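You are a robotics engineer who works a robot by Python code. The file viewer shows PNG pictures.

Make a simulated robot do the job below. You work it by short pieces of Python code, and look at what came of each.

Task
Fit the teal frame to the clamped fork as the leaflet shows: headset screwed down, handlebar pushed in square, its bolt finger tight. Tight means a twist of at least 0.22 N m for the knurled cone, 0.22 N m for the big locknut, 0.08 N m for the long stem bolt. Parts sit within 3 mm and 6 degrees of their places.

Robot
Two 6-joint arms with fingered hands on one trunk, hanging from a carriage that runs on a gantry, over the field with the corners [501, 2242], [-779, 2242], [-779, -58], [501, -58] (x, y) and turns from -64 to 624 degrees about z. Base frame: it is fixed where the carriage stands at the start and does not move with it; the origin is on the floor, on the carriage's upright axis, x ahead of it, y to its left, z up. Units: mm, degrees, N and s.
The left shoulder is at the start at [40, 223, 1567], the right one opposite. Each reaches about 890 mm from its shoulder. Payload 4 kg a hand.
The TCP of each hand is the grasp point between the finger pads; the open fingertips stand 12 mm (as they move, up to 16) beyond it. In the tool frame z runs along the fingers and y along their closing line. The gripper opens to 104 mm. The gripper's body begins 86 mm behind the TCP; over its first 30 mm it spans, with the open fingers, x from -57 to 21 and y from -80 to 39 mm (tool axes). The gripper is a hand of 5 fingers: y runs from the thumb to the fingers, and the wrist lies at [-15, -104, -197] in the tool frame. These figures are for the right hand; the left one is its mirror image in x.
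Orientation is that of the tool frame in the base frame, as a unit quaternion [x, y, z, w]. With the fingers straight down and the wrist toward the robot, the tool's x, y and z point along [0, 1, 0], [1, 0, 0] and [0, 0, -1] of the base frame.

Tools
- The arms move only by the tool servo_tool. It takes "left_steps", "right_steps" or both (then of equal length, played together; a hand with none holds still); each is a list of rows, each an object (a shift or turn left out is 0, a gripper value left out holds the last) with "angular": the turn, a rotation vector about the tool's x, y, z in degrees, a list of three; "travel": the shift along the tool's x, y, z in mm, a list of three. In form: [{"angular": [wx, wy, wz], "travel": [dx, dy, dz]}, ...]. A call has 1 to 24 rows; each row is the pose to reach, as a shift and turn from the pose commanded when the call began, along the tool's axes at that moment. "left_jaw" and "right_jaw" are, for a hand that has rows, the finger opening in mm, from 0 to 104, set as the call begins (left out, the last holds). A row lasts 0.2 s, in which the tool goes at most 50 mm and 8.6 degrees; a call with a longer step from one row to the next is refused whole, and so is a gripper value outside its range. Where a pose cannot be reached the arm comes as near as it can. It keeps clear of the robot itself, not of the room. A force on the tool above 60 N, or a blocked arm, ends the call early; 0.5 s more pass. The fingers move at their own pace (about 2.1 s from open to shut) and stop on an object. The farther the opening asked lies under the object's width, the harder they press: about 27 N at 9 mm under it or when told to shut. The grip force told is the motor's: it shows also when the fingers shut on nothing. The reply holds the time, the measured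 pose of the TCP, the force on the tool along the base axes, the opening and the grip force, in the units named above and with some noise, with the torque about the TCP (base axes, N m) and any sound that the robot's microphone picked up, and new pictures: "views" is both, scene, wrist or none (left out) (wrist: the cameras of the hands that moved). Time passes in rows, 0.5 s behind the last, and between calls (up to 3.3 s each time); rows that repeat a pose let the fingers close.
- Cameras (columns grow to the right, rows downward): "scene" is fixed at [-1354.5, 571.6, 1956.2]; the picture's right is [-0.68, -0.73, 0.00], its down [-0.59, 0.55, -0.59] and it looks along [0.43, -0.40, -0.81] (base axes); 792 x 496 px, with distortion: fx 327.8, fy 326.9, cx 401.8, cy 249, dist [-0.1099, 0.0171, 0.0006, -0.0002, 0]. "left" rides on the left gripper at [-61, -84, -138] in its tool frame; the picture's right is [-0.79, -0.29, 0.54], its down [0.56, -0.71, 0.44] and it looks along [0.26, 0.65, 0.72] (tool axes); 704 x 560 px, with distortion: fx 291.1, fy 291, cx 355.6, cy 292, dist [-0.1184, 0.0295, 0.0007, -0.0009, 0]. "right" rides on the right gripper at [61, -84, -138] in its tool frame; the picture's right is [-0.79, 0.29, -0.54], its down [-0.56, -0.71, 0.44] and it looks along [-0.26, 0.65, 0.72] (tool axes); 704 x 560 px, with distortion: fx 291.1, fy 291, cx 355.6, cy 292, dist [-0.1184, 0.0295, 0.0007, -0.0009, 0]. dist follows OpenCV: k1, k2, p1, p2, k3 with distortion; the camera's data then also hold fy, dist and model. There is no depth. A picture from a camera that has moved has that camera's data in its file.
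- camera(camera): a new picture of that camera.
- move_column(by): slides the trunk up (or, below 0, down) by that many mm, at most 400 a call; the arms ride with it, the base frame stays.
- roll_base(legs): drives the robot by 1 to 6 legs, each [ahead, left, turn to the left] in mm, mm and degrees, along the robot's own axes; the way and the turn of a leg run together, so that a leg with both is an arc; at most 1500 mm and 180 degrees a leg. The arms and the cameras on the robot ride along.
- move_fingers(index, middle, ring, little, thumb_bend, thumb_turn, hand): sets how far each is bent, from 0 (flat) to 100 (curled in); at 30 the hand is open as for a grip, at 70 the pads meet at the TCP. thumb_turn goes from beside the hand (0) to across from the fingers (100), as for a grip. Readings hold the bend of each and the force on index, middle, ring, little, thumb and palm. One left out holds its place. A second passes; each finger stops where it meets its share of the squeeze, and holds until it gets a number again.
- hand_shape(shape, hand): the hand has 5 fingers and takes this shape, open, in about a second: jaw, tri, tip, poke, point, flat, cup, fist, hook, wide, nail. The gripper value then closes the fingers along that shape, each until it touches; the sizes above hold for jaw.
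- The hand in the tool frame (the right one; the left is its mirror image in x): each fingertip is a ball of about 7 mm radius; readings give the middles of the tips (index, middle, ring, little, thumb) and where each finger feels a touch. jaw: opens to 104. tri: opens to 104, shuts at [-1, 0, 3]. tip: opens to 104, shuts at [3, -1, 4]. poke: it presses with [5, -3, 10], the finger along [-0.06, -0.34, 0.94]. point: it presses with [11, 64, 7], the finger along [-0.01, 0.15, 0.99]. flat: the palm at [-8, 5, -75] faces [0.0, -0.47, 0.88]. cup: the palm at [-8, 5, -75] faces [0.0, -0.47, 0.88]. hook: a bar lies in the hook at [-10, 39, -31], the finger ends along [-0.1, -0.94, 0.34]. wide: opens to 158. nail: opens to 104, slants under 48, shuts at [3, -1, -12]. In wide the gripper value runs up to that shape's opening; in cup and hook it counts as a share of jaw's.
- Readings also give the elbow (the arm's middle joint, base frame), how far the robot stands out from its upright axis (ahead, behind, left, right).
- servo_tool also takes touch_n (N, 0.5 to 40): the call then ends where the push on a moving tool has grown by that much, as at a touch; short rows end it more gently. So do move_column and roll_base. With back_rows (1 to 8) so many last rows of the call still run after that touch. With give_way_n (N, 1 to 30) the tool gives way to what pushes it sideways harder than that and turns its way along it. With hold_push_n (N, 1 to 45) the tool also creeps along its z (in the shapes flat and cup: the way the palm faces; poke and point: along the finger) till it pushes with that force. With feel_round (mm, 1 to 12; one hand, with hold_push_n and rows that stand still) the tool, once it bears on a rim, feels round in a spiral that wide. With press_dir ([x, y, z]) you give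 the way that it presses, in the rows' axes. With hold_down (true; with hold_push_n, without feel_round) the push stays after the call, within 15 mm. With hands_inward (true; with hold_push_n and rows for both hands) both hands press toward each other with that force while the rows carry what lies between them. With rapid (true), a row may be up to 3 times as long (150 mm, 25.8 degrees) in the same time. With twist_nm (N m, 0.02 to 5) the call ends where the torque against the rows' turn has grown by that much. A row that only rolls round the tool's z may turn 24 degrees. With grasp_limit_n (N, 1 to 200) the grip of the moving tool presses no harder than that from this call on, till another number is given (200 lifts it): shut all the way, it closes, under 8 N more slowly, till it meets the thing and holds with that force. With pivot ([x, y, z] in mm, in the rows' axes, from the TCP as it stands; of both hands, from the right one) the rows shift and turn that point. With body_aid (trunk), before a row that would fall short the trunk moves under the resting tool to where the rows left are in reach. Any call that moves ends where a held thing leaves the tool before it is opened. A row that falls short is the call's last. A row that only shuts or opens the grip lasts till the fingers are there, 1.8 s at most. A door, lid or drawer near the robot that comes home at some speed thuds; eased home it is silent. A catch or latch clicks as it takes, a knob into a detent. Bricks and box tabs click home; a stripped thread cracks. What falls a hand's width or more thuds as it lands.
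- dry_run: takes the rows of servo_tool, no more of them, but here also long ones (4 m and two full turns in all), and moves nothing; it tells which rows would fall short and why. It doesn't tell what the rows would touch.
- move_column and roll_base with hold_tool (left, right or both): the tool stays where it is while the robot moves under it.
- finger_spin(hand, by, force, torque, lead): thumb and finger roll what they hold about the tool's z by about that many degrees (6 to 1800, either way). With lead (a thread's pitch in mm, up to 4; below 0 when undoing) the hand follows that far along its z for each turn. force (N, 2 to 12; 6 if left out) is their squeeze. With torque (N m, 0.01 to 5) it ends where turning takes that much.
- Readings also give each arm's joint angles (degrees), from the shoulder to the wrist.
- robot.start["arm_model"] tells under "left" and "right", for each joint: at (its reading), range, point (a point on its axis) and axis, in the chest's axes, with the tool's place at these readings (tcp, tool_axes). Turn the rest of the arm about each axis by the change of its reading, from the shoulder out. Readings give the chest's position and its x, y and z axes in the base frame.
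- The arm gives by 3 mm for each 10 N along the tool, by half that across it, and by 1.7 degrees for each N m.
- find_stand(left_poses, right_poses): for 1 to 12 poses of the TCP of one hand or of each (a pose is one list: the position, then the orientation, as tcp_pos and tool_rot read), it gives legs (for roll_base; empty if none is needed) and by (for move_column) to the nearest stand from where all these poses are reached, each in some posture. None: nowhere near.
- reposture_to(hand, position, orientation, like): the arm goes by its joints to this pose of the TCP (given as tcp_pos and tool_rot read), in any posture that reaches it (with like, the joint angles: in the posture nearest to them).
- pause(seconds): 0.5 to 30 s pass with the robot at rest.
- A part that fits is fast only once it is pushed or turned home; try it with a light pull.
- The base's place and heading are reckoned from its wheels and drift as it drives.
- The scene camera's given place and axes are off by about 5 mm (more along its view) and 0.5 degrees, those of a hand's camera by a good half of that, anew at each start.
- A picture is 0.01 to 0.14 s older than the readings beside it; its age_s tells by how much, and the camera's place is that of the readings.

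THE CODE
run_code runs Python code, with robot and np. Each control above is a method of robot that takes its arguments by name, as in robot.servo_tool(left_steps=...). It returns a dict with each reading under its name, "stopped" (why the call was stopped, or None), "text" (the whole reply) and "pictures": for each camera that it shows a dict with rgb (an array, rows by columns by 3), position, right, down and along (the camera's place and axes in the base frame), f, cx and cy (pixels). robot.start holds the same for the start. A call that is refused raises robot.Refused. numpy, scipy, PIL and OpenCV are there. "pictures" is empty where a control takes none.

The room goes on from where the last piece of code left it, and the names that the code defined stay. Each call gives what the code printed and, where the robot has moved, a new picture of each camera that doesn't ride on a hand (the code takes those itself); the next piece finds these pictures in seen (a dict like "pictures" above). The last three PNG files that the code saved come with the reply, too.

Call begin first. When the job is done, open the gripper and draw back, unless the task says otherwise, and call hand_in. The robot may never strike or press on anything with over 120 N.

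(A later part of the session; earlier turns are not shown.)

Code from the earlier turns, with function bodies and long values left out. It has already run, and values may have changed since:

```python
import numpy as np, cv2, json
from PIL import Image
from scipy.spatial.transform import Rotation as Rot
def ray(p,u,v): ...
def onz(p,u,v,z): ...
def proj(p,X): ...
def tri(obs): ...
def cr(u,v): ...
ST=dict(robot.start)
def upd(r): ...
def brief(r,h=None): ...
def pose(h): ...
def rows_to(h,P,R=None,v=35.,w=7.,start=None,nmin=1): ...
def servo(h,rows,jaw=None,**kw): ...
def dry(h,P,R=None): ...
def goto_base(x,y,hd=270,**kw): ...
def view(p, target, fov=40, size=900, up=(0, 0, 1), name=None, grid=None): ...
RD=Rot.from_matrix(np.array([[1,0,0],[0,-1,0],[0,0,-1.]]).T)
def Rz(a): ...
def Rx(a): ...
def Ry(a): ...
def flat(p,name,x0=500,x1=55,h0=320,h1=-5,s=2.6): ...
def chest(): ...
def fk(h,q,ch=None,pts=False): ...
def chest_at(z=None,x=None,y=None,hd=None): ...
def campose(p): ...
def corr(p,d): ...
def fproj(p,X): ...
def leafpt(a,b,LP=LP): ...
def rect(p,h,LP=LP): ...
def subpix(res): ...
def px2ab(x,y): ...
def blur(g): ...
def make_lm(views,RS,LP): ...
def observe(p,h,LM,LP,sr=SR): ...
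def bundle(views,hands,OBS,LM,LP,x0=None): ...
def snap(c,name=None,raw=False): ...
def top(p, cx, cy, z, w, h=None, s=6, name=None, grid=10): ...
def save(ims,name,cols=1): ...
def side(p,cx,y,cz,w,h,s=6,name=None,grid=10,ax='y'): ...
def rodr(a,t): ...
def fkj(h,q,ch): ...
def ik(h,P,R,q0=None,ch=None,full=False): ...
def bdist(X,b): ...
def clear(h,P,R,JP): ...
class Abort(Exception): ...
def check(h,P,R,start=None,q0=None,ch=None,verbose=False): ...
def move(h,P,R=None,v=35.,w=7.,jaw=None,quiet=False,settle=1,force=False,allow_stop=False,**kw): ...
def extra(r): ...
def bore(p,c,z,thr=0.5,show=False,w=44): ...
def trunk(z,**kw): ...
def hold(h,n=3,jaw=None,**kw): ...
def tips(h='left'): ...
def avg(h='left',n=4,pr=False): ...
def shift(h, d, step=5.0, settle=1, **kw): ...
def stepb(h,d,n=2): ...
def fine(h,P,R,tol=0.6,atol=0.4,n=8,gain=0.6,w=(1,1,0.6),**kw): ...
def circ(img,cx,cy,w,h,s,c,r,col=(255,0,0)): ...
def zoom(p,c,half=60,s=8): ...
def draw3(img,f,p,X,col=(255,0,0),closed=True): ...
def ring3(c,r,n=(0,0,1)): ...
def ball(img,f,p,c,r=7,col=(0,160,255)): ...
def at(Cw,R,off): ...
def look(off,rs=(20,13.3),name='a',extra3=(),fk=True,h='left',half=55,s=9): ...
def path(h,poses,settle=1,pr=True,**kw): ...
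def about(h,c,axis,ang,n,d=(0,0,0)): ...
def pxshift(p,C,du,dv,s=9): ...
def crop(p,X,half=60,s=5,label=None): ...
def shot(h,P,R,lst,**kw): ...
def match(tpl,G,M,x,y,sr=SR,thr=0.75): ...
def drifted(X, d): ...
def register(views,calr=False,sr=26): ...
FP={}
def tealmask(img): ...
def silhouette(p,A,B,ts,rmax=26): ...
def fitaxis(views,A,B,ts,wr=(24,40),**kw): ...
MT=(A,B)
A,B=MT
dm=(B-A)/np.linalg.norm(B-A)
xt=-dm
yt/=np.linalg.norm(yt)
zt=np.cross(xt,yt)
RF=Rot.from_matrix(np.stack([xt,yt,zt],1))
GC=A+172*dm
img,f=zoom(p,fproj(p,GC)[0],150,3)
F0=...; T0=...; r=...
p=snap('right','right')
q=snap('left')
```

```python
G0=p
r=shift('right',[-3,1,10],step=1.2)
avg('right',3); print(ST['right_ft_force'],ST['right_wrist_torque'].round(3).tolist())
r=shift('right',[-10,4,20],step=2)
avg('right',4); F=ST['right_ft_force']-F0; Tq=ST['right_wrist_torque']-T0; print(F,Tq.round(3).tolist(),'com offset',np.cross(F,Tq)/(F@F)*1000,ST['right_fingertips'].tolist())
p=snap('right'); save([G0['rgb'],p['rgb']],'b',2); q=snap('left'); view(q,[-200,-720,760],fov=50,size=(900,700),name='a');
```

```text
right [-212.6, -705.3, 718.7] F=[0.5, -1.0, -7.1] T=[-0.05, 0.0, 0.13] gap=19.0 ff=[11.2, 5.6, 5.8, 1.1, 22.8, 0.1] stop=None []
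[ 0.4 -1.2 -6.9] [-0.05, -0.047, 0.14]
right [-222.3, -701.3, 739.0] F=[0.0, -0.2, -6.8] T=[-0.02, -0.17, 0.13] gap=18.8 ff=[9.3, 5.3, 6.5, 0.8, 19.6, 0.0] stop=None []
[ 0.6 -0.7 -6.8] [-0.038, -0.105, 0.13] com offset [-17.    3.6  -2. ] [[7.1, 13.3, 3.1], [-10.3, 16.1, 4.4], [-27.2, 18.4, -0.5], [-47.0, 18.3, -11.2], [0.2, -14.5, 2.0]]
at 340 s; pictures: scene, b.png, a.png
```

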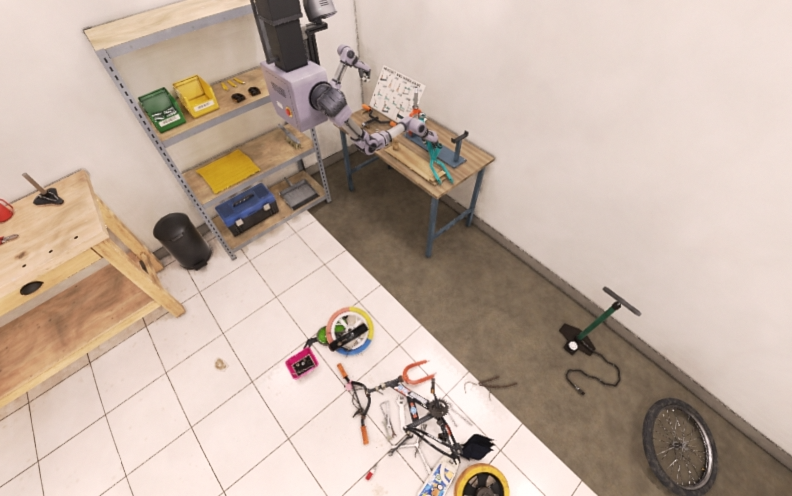

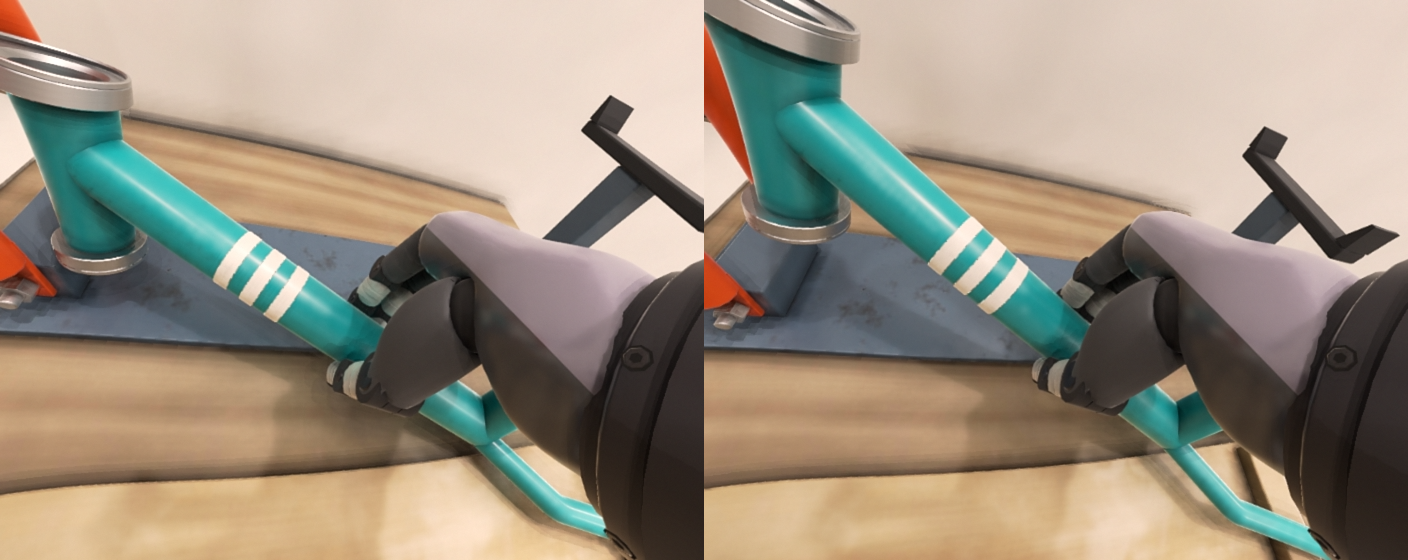

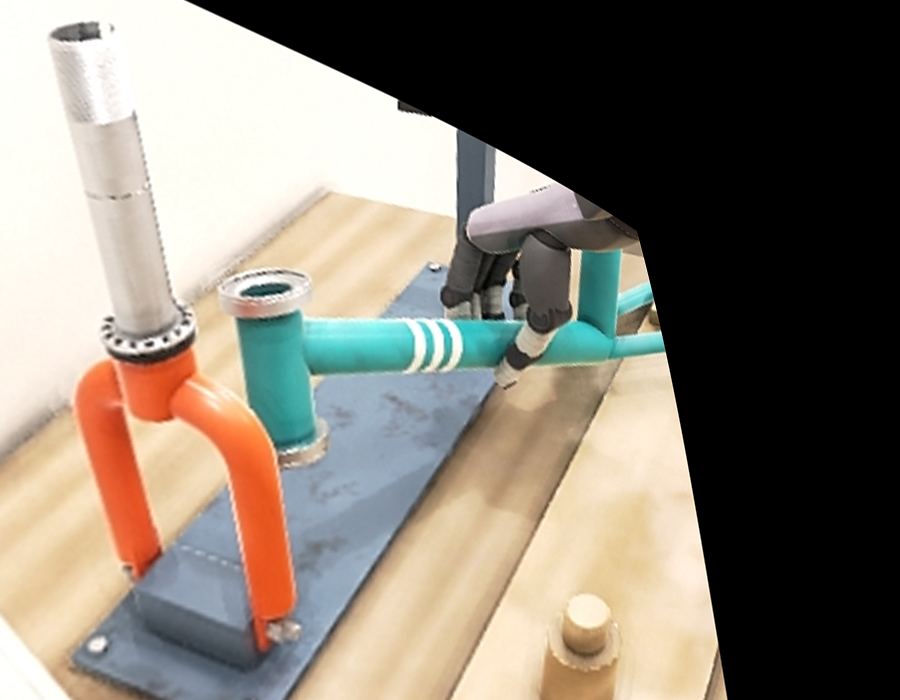

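```python
G1=p
r=shift('right',[0,0,12],step=1.5)
avg('right',4); F=ST['right_ft_force']-F0; Tq=ST['right_wrist_torque']-T0; print(F,Tq.round(3).tolist(),'com offset',np.cross(F,Tq)/(F@F)*1000,ST['right_fingertips'].tolist())
p=snap('right'); save([G1['rgb'],p['rgb']],'b',2); S=snap('scene'); view(S,[-300,-680,740],fov=20,size=(900,600),name='a');
```

```text
right [-222.8, -701.3, 751.1] F=[-0.4, -0.9, -7.5] T=[-0.05, -0.14, 0.11] gap=17.1 ff=[7.8, 5.4, 5.4, 0.1, 16.4, 0.1] stop=None []
[ 0.8 -0.7 -6.8] [-0.028, -0.092, 0.078] com offset [-14.5   2.6  -2.1] [[7.125, 12.225000000000001, 3.15], [-9.55, 13.55, 3.3499999999999996], [-26.65, 18.75, -0.95], [-47.7, 18.6, -12.3], [0.2, -14.5, 2.0]]
at 345 s; pictures: scene, b.png, a.png
```

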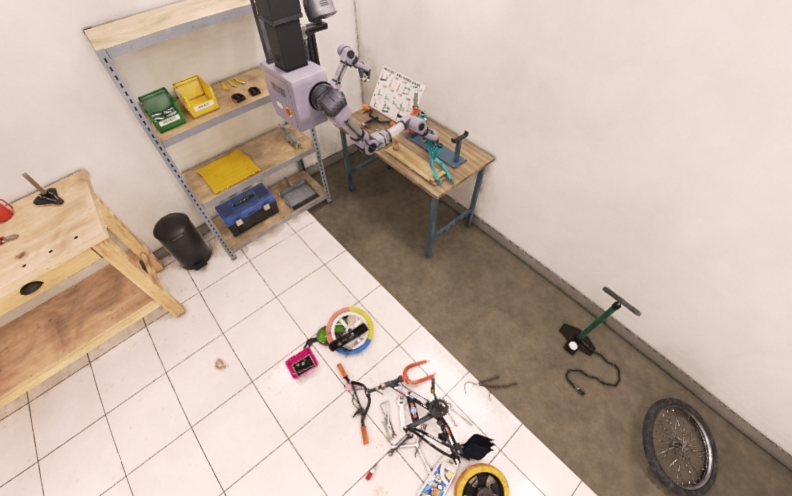

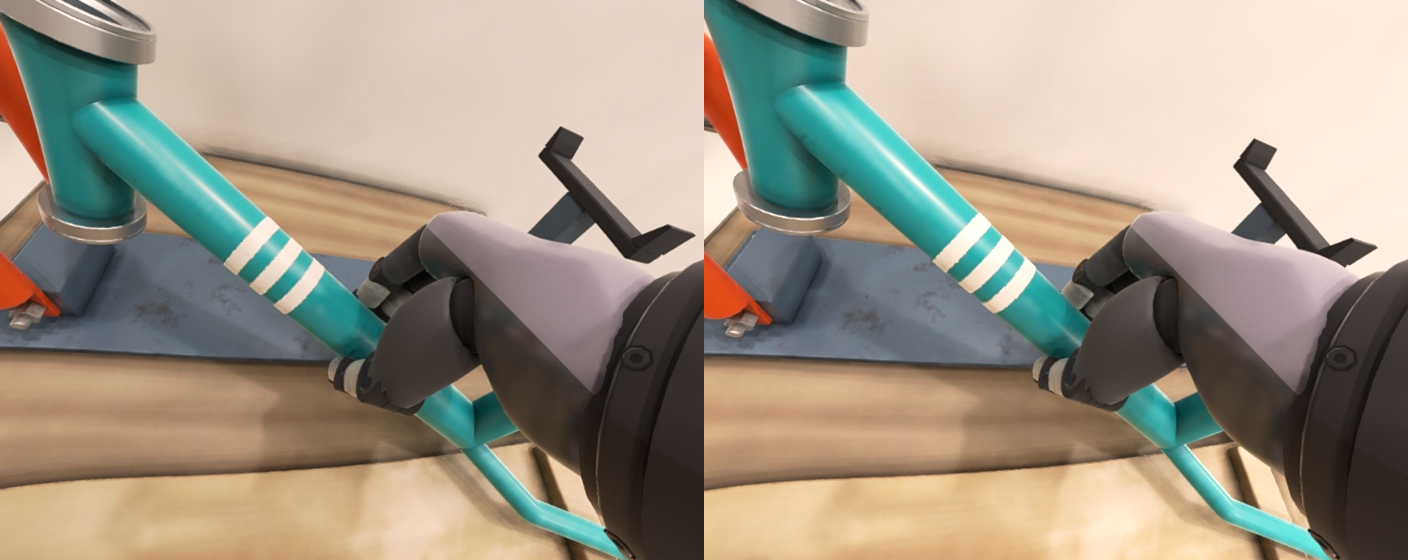

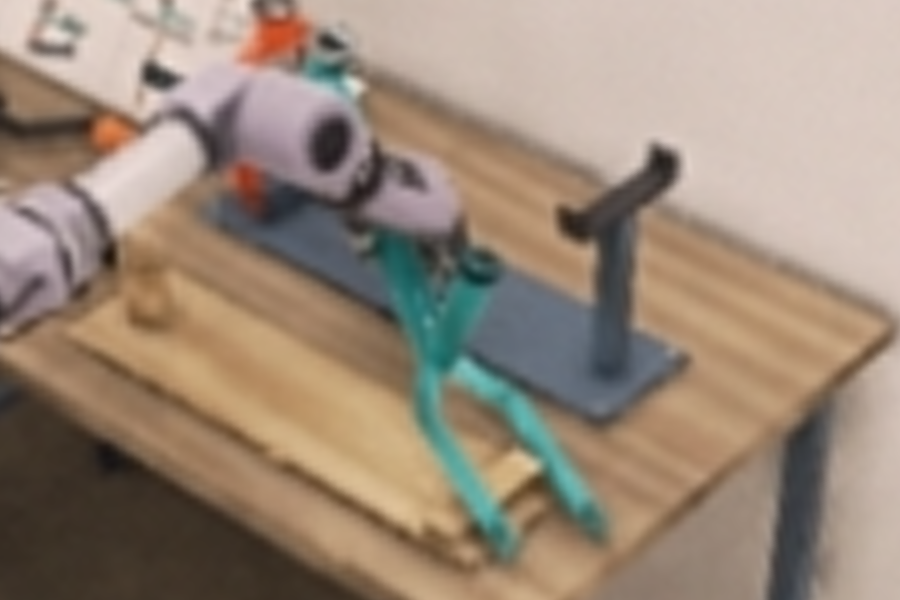

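```python
r=shift('right',[-12,5,0],step=1.5)
P,R=pose('right'); tail=np.array([-435,-612,685.])
r=path('right',about('right',P,np.cross([0,0,1],-dm),5,15,(0,0,-30)),touch_n=5)
avg('right',2); print(ST['right_ft_force']-F0,(ST['right_wrist_torque']-T0).round(3).tolist())
p=snap('right','right'); q=snap('left'); view(q,[-200,-720,760],fov=50,size=(900,700),name='a'); print(pose('right')[1].as_matrix()[:,0]*100)
```

```text
right [-234.5, -695.2, 750.1] F=[0.4, -1.7, -7.4] T=[-0.05, -0.03, 0.08] gap=16.0 ff=[5.9, 5.3, 2.8, 0.3, 14.0, 0.0] stop=None []
right [-234.1, -696.1, 722.0] F=[-0.4, -1.1, -6.6] T=[-0.05, -0.03, 0.09] gap=16.0 ff=[6.7, 5.2, 2.3, 0.6, 13.2, 0.0] stop=None []
[ 1.1 -0.5 -6.3] [-0.018, 0.05, 0.07]
[ 89.7 -39.7  19.1]
at 352 s; pictures: scene, right.png, a.png
```

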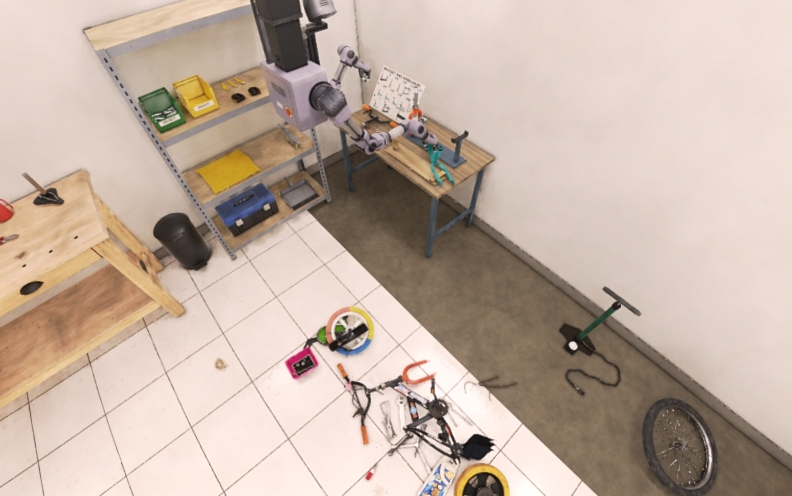

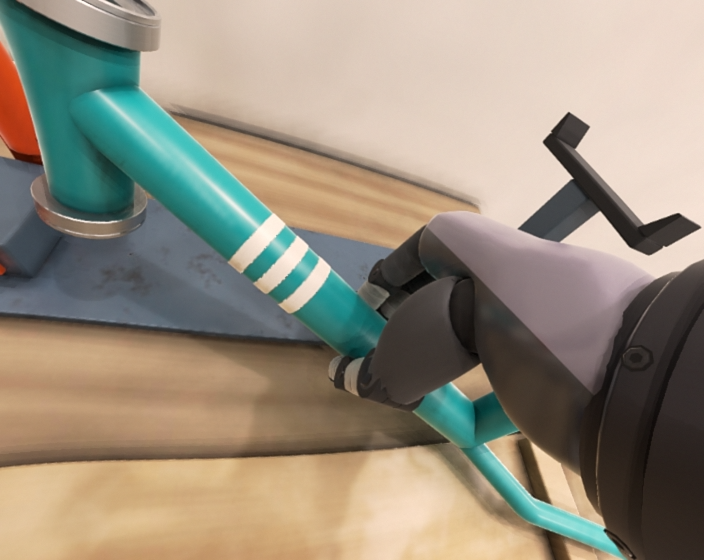

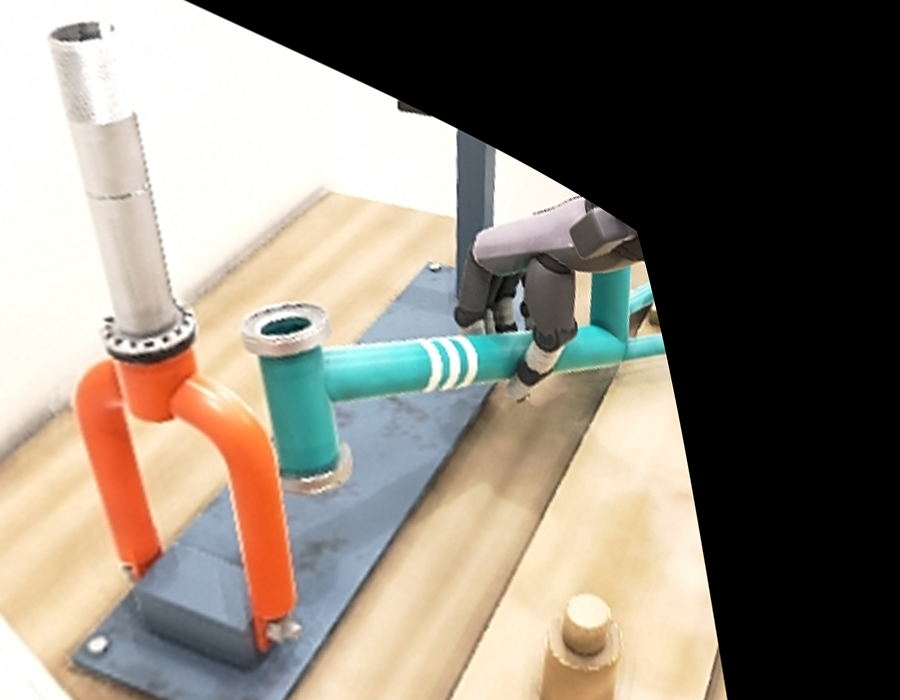

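```python
P,R=pose('right')
r=path('right',about('right',P,np.cross([0,0,1],-dm),3,22,(0,0,-44)),touch_n=3)
avg('right',2); print(ST['right_ft_force']-F0,(ST['right_wrist_torque']-T0).round(3).tolist(),tips('right'))
p=snap('right','right'); q=snap('left'); view(q,[-200,-720,760],fov=50,size=(900,700),name='a')
```

```text
right [-233.2, -695.9, 690.8] F=[0.2, -2.1, -5.4] T=[-0.05, 0.01, 0.1] gap=15.4 ff=[6.9, 3.8, 1.9, 1.8, 12.3, 0.0] stop=stopped in row 17 (right hand): the force on the tool changed by as much as was asked; the commanded pose now lies on the row's line, as far along as the tool got []
[ 1.2 -1.7 -5. ] [-0.032, 0.025, 0.1] [[-231.1 -709.8  689. ]
 [-246.9 -703.   686.1]
 [-264.3 -699.4  686.1]
 [-285.7 -693.8  695.3]
 [-227.7 -683.9  689.2]]
at 356 s; pictures: scene, right.png, a.png
```

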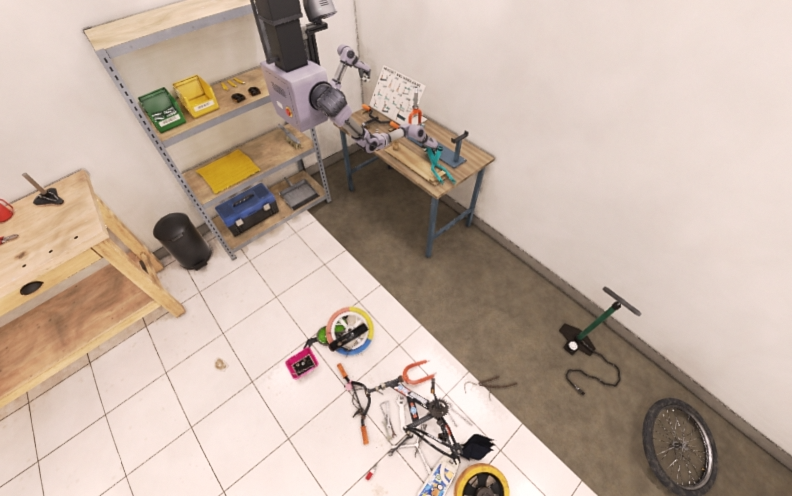

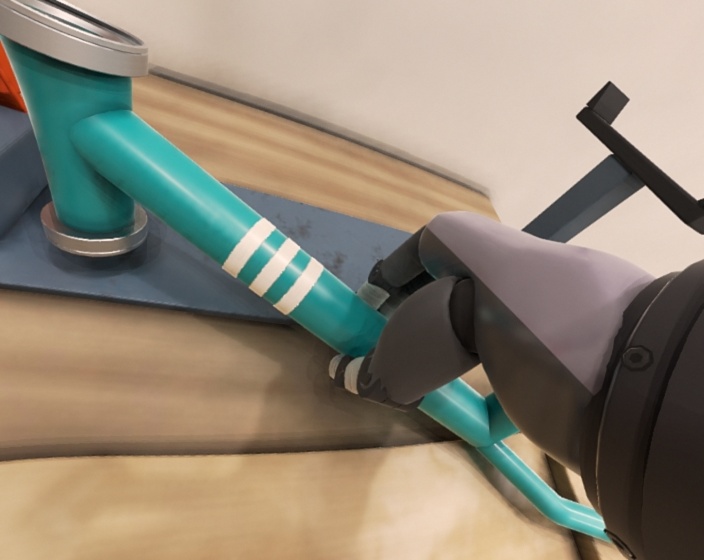

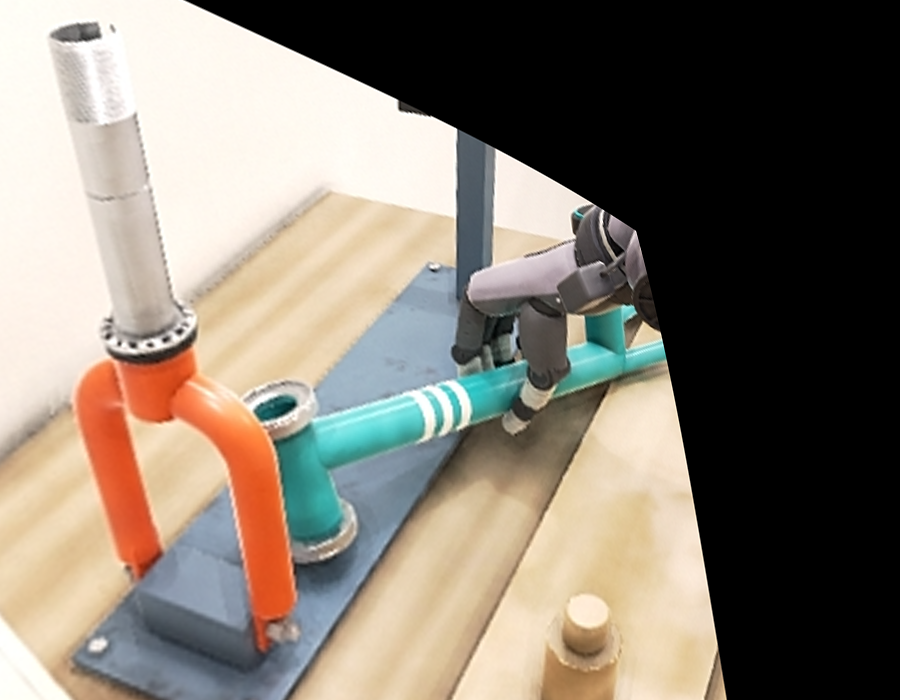

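```python
for i in range(6):
    r=shift('right',[0,0,-2],step=0.7,settle=3)
    if r['right_ft_force'][2]>-1.5 or tips('right')[:,2].min()<678: break
avg('right',2); print(ST['right_ft_force']-F0,(ST['right_wrist_torque']-T0).round(3).tolist(),tips('right'))
p=snap('right','right'); q=snap('left'); view(q,[-200,-720,760],fov=50,size=(900,700),name='a')
```

```text
right [-233.6, -696.1, 691.0] F=[-0.3, -0.9, -5.0] T=[0.04, 0.0, 0.07] gap=13.3 ff=[6.0, 2.5, 1.7, 1.8, 8.3, 0.1] stop=None []
right [-233.4, -697.9, 688.3] F=[0.2, -2.0, -5.5] T=[0.01, -0.05, 0.2] gap=13.3 ff=[5.4, 1.8, 2.5, 2.2, 8.8, 0.0] stop=None []
right [-233.8, -697.6, 686.4] F=[0.4, -2.5, -5.5] T=[0.0, -0.05, 0.21] gap=11.4 ff=[4.5, 0.9, 2.1, 2.8, 6.2, 0.0] stop=None []
right [-233.4, -697.1, 685.2] F=[0.9, -2.7, -6.2] T=[-0.05, -0.01, 0.17] gap=13.2 ff=[5.2, 1.3, 1.7, 2.4, 9.2, 0.1] stop=None []
right [-233.3, -696.3, 682.8] F=[1.4, -1.8, -1.7] T=[-0.06, 0.07, 0.15] gap=13.3 ff=[4.5, 1.2, 1.6, 2.1, 7.8, 0.1] stop=None []
right [-234.8, -697.9, 682.6] F=[0.9, -1.6, -0.7] T=[0.03, 0.01, 0.17] gap=12.6 ff=[2.8, 0.6, 0.8, 2.3, 5.3, 0.0] stop=None []
[ 1.4 -1.8 -0.3] [0.012, 0.015, 0.11] [[-233.  -711.7  679.2]
 [-247.6 -703.6  678.3]
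 [-265.3 -701.1  677.5]
 [-287.9 -698.5  687. ]
 [-229.3 -685.4  679.6]]
at 367 s; pictures: scene, right.png, a.png
```

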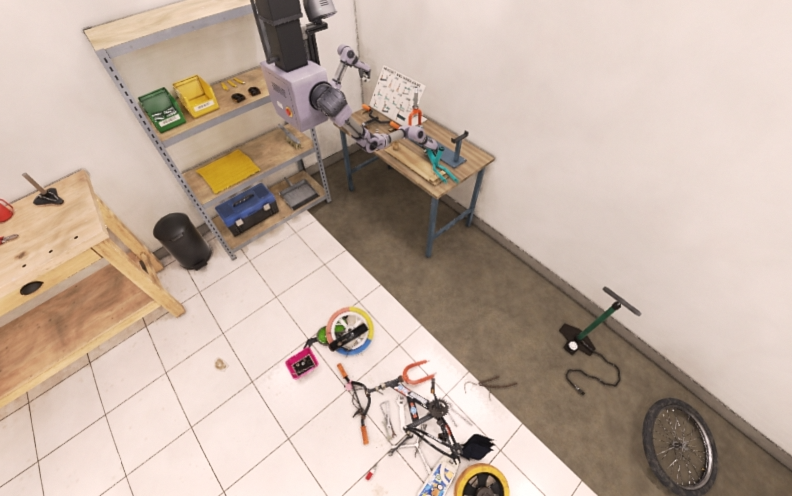

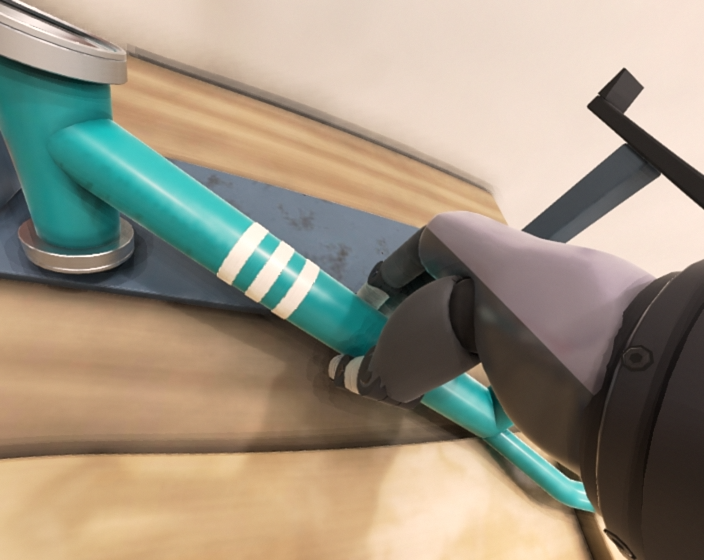

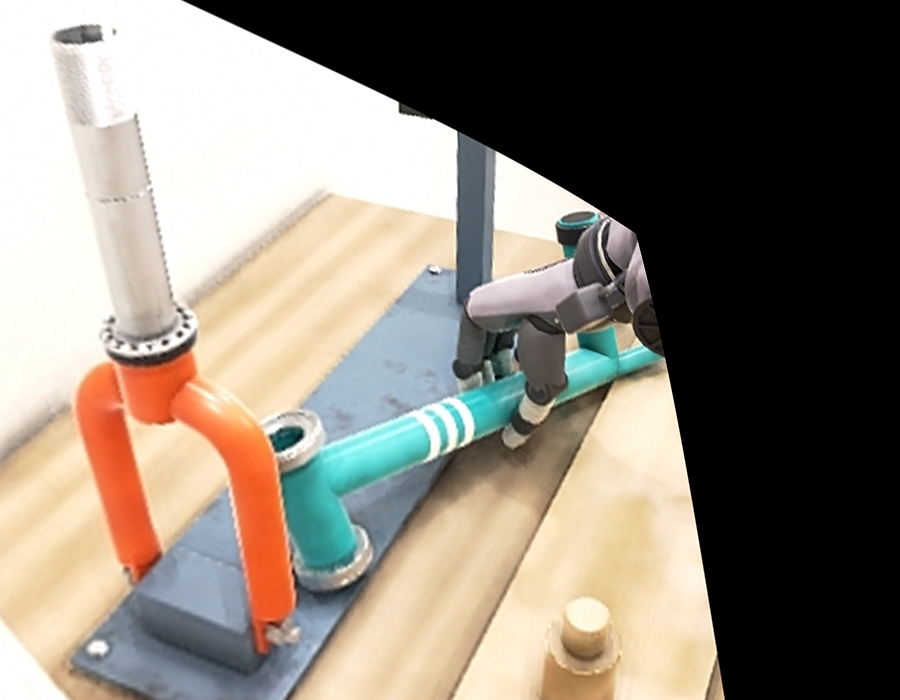

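```python
VH=[q]
shot('left',[120,-560,900],Ry(35)*Rz(-35)*RD,VH)
shot('left',[130,-700,980],Ry(30)*Rz(-50)*RD,VH)
S=snap('scene')
W=[view(v,[-230,-700,720],fov=60,size=(700,560)) for v in VH]+[view(S,[-300,-680,720],fov=18,size=(700,560))]
save([w['rgb'] for w in W],'a',2)
```

```text
at 370 s; pictures: scene, a.png
```

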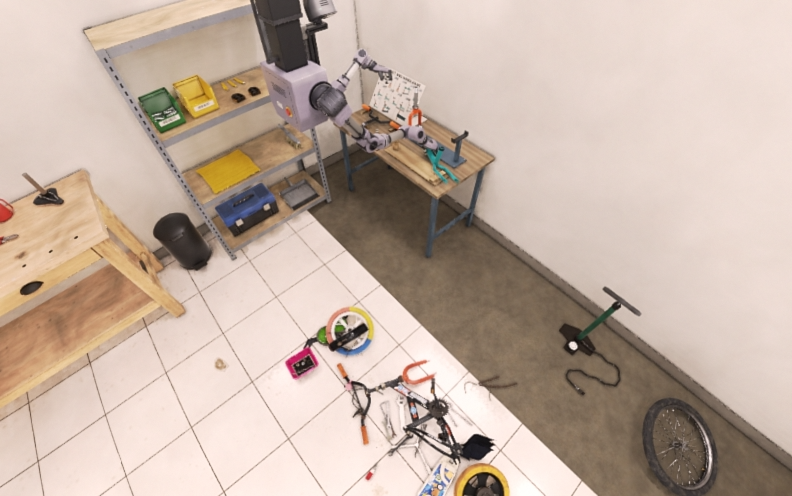

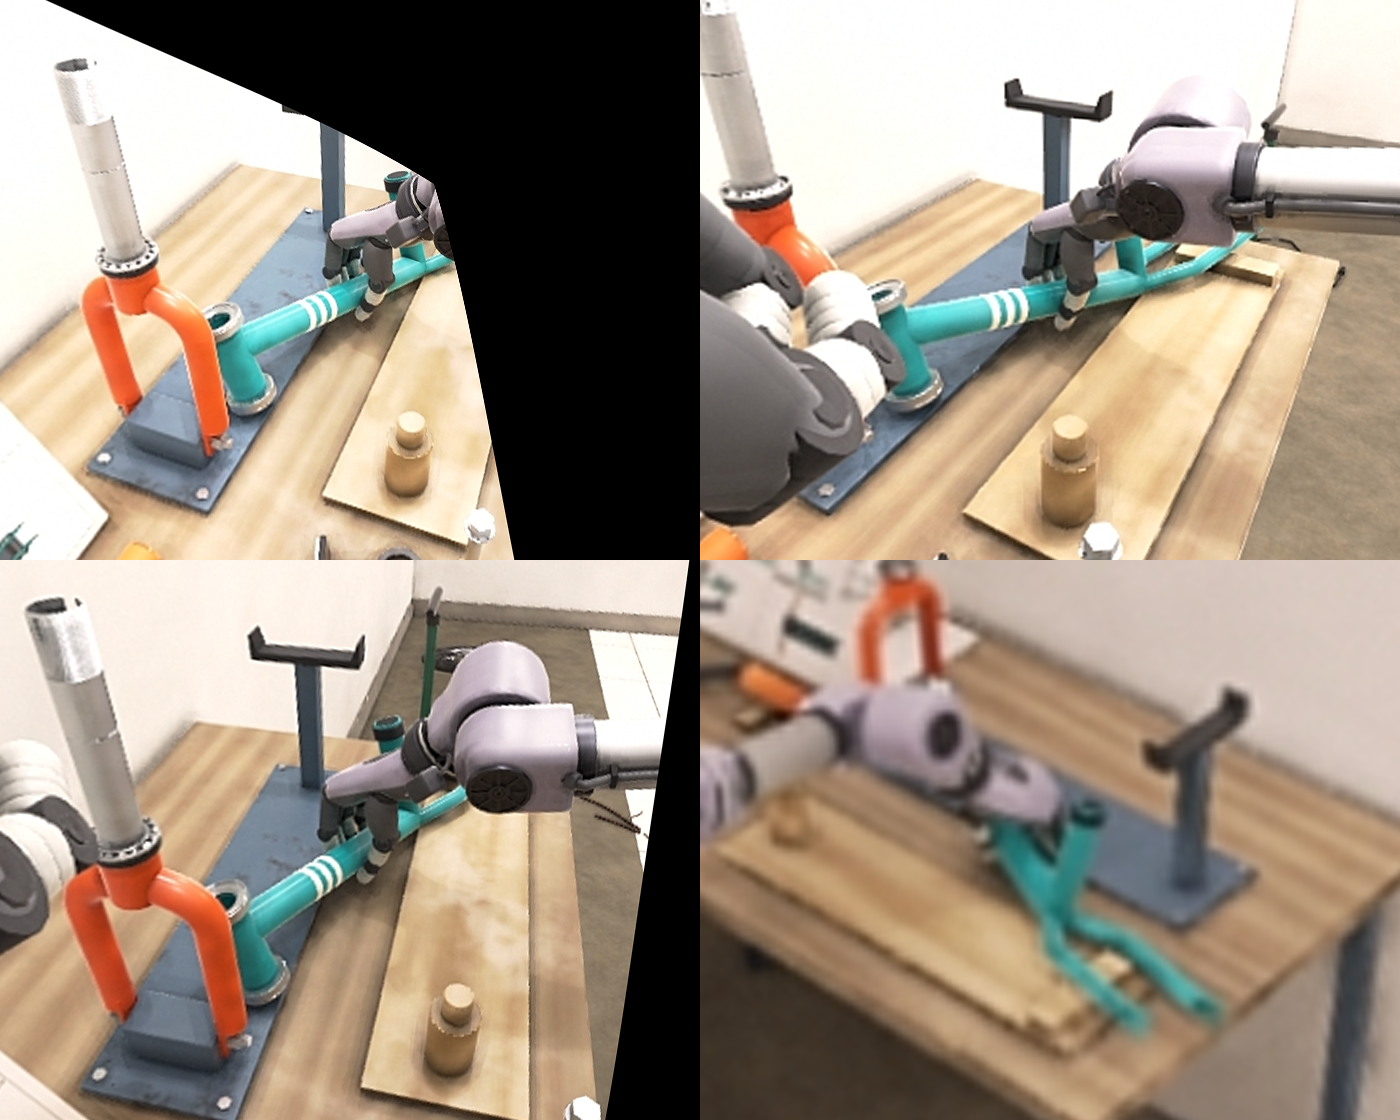

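```python
ims=[]
for g in (20,30,52):
    r=hold('right',3,jaw=g); print(g,r['right_finger_gap'],r['right_finger forces'],r['right_ft_force'],extra(r)); ims.append(snap('right')['rgb'])
q=snap('left'); ims.append(view(q,[-230,-700,720],fov=60,size=(704,560))['rgb'])
save(ims,'a',2)
```

```text
20 20.3 [0.0, 0.0, 0.0, 1.5, 0.0, 0.0] [-1.2, -1.8, -1.2] []
30 29.4 [0.0, 0.0, 0.0, 0.0, 0.1, 0.0] [0.3, -0.5, -0.4] []
52 50.3 [0.1, 0.1, 0.0, 0.0, 0.0, 0.1] [-0.4, 0.1, -0.2] []
at 376 s; pictures: scene, a.png
```

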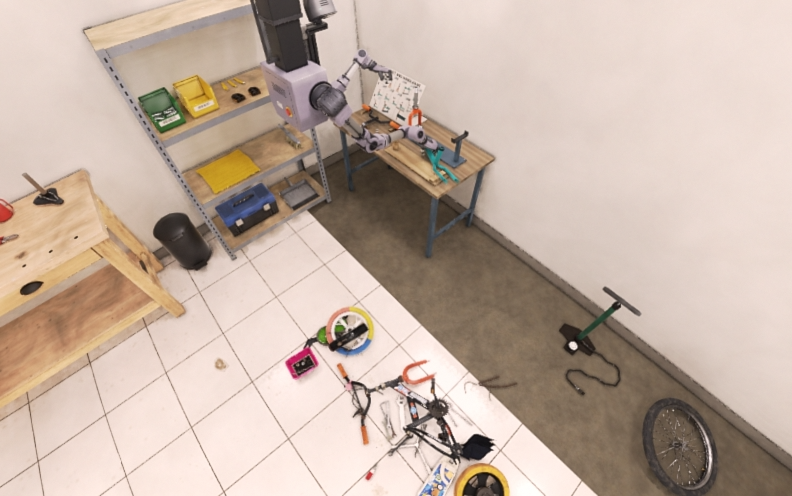

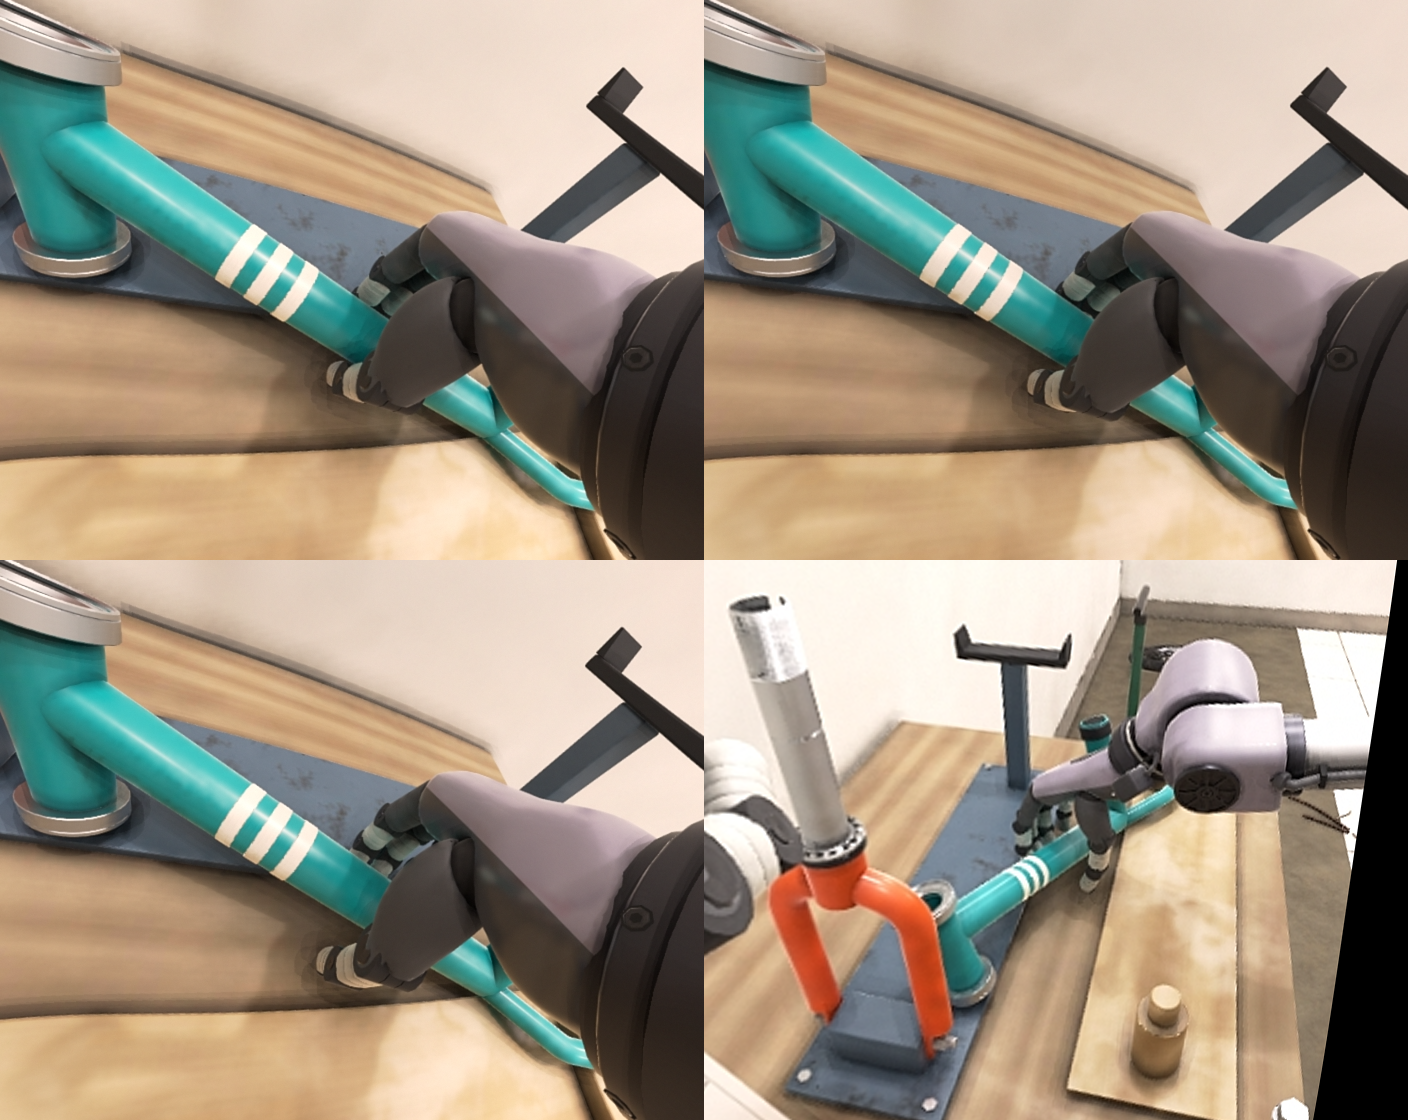

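```python
P,R=pose('right')
r=move('right',P+R.apply([0,0,-70]),R,v=6,touch_n=3)
VJ=[snap('right')]
move('right',P+R.apply([0,0,-170]),R,quiet=True,settle=2); VJ.append(snap('right'))
shot('right',[-330,-700,900],Rz(-20)*RD,VJ)
shot('right',[-380,-640,880],Rz(-10)*RD,VJ)
shot('right',[-220,-600,900],Rz(20)*RD,VJ)
shot('right',[-300,-480,950],RD,VJ)
VJ.append(snap('left'))
shot('left',[120,-560,900],Ry(35)*Rz(-35)*RD,VJ)
A,B=[-80,-760,725],[-320,-660,683]
for it in range(3): A,B=fitaxis(VJ,A,B,[.15,.2,.25,.55,.6,.65,.7,.75,.8])
dm=(B-A)/np.linalg.norm(B-A); print(A,B,dm*100)
W=[view(VJ[i],[-300,-680,720],fov=f_,size=(700,560)) for i,f_ in ((2,75),(3,75),(6,45),(7,45))]
save([w['rgb'] for w in W],'a',2)
```

```text
right at [-244.3 -691.2  748.5] err 3.2mm 0.1deg F=[0.9, -1.0, 0.3] gap=50.3 stop=None []
n 64 dia 30.9 rms 1.03 sv [5.5 2.4 1.4 0.6]
n 63 dia 30.8 rms 1.20 sv [5.4 2.3 1.4 0.6]
n 63 dia 30.8 rms 1.21 sv [5.4 2.3 1.4 0.6]
[ -80.2 -757.3  732.8] [-320.6 -662.3  680.9] [-91.2  36.1 -19.7]
at 388 s; pictures: scene, a.png
```

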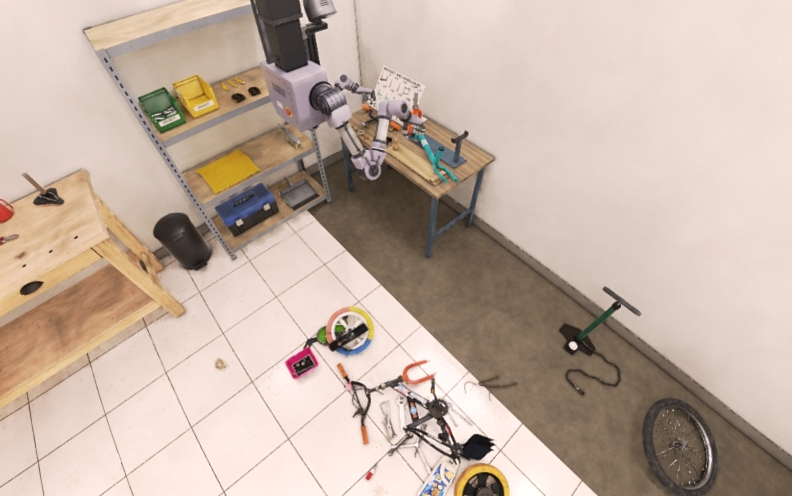

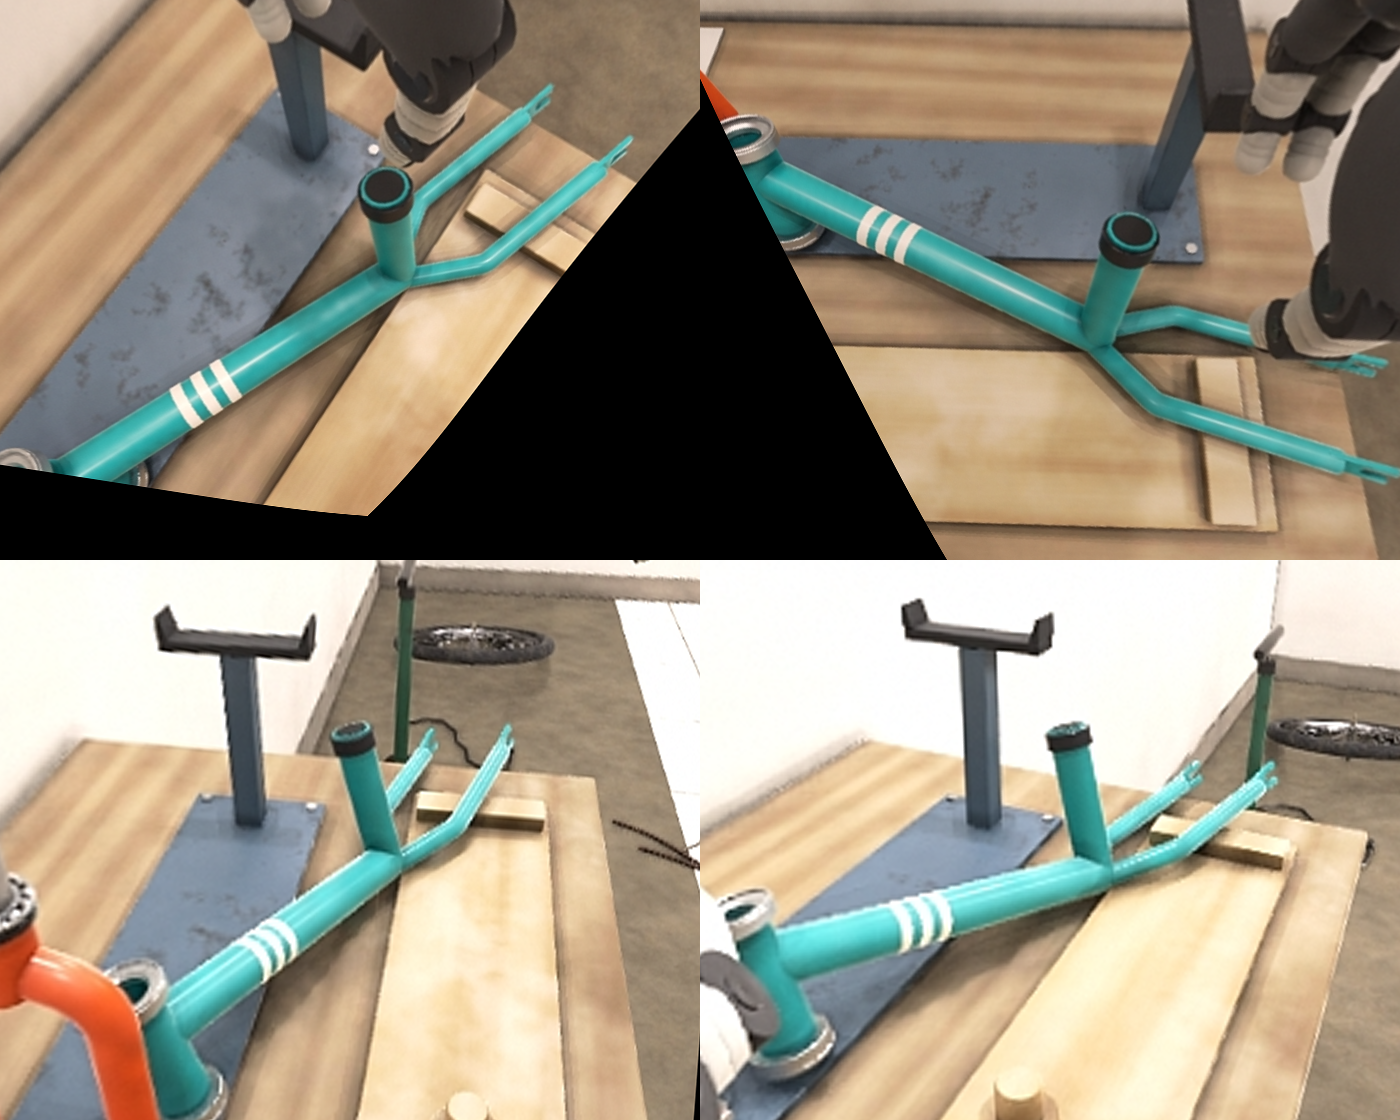

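```python
pts={'seat':[(W[0],386,187),(W[1],432,231),(W[2],350,169),(W[3],367,169)],
'stripe':[(W[0],206,393),(W[1],188,235),(W[2],269,390),(W[3],222,358)],
'nearend':[(W[0],600,170),(W[1],642,461),(W[2],505,183),(W[3],560,222)],
'farend':[(W[0],523,118),(W[2],427,190),(W[3],482,220)],
'nearbend':[(W[0],487,267),(W[1],458,404),(W[2],457,268),(W[3],476,290)]}
FQ={}
for k,o in pts.items(): FQ[k],e=tri(o); print(k,FQ[k],e,'along',round((FQ[k]-A)@dm,1))
A0,B0=MT; d0=(B0-A0)/np.linalg.norm(B0-A0)
print({k:round((FP[k]-A0)@d0,1) for k in ('seat','stripe','nearend','farend')})
ey=FQ['nearend']-FQ['farend']; print(ey,np.linalg.norm(ey))
sv=FQ['seat']-A; sv-=dm*(sv@dm); print(sv,np.linalg.norm(sv)); n2=sv/np.linalg.norm(sv); lat=np.cross(dm,n2); print('lat',lat*100)
ims=[]
for v in (VJ[0],VJ[1],VJ[4],VJ[6],VJ[7]):
    ims.append(view(v,[-80,-755,715],fov=2*np.degrees(np.arctan(75/np.linalg.norm(v['position']-[-80,-755,715]))),size=460))
WH=ims; save([i['rgb'] for i in ims],'a',3)
```

```text
seat [-347.  -686.1  787.5] [0.7, 1.6, 1.3, 1.0] along 258.1
stripe [-178.7 -714.7  715.2] [3.0, 0.6, 2.3, 1.9] along 108.6
nearend [-486.3 -566.1  710.1] [3.1, 1.5, 2.1, 0.6] along 443.7
farend [-504.1 -638.7  689.4] [1.5, 1.9, 0.7] along 437.7
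nearbend [-376.  -601.4  689.2] [2.5, 3.0, 1.2, 4.3] along 334.4
{'seat': np.float64(257.3), 'stripe': np.float64(107.2), 'nearend': np.float64(444.7), 'farend': np.float64(444.7)}
[17.8 72.7 20.6] 77.61586365414418
[-31.4 -21.9 105.5] 112.21069610840067
lat [30.1 91.2 27.9]
at 388 s; pictures: a.png
```

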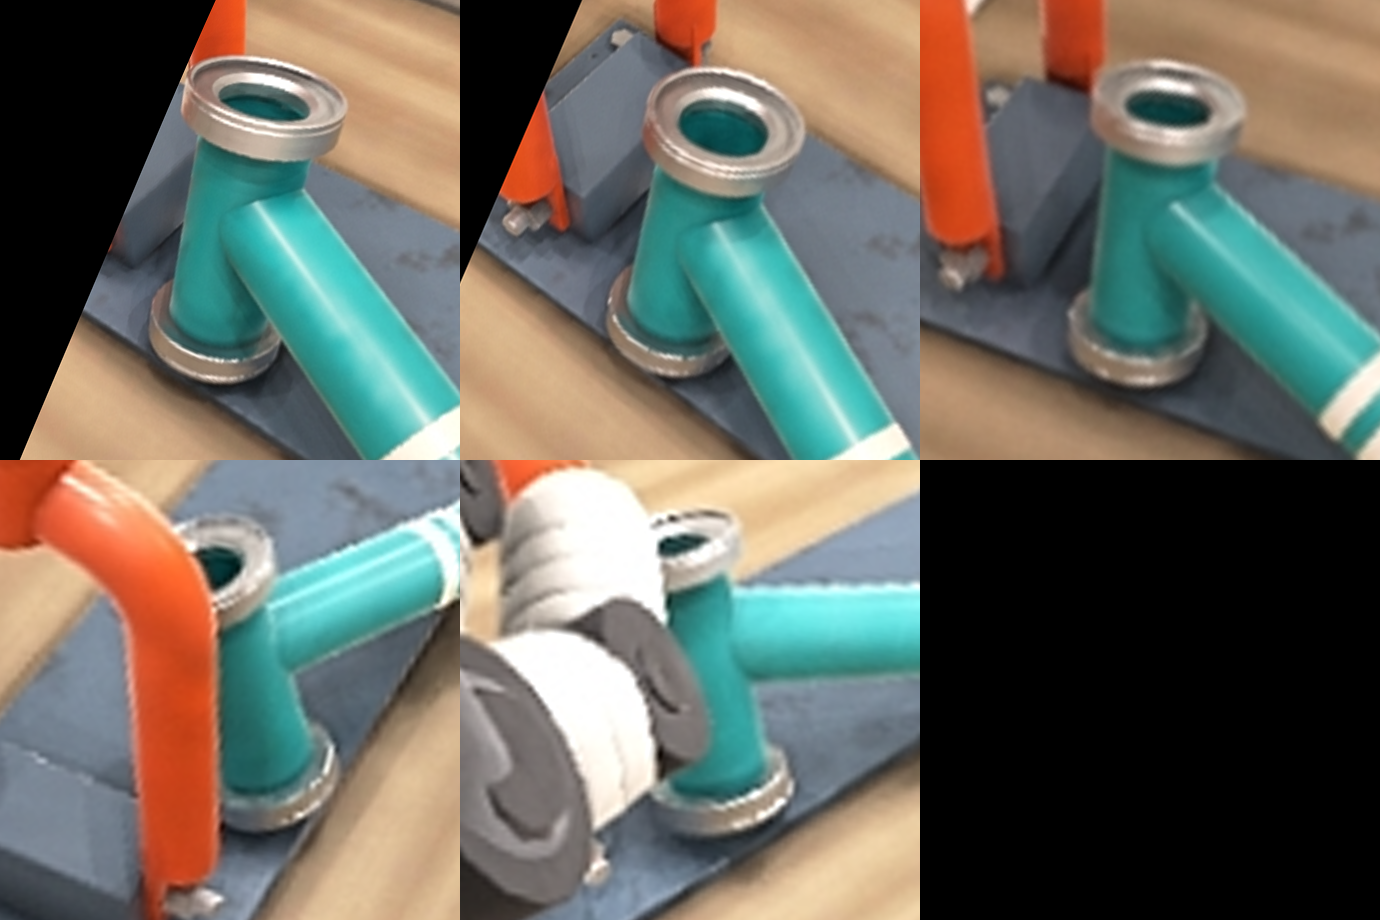

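```python
HT,e1=tri([(WH[0],266,95),(WH[1],266,118),(WH[2],249,98),(WH[3],215,98),(WH[4],225,72)]); HB,e2=tri([(WH[0],215,325),(WH[1],212,315),(WH[2],217,325),(WH[3],272,305),(WH[4],262,320)])
up=(HT-HB)/np.linalg.norm(HT-HB); print(HT,e1,HB,e2,np.linalg.norm(HT-HB),up*100,'slope',np.degrees(np.arcsin(up@dm)),'lat',np.degrees(np.arcsin(up@lat)),(A-HT)@up)
xt=-dm; yt=np.cross(xt,[0,0,1.]); yt/=np.linalg.norm(yt); zt=np.cross(xt,yt)
RF=Rot.from_matrix(np.stack([xt,yt,zt],1))*Rot.from_euler('y',-8,degrees=True); print(RF.as_matrix().T*100)
GC=A+195*dm; print(GC); zz=RF.apply([0,0,1])
move('right',GC-190*zz,RF,jaw=56,quiet=True)
move('right',GC-120*zz,RF,v=20,quiet=True)
r=move('right',GC-15*zz,RF,v=5,touch_n=3)
fine('right',GC,RF,tol=1,touch_n=3)
avg('right',4); F0=ST['right_ft_force'].copy(); T0=ST['right_wrist_torque'].copy(); print(F0,T0.round(3).tolist())
q=snap('left'); view(q,GC+[0,0,50],fov=35,size=(900,700),name='a'); p=snap('right','right')
```

```text
[ -84.8 -763.4  767.9] [1.4, 1.7, 2.0, 1.7, 1.0] [ -83.3 -740.7  681.6] [1.3, 1.1, 1.5, 0.6, 1.9] 89.23151876932313 [ -1.7 -25.4  96.7] slope -15.435274957919468 lat 1.8574280235639744 -35.59508361033251
[[ 92.8 -36.7   5.8]
 [-36.8 -93.    0. ]
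 [  5.4  -2.1 -99.8]]
[-258.  -687.   694.4]
right at [-259.4 -684.5  708.1] err 2.6mm 0.5deg F=[0.1, 0.5, -0.3] gap=54.5 stop=None []
fine [-258.4 -687.9  694.4] it 2 err [0.4 0.9 0. ] 0.24 deg
[-0.   0.2 -0.2] [0.002, -0.005, 0.008]
at 400 s; pictures: scene, a.png, right.png
```

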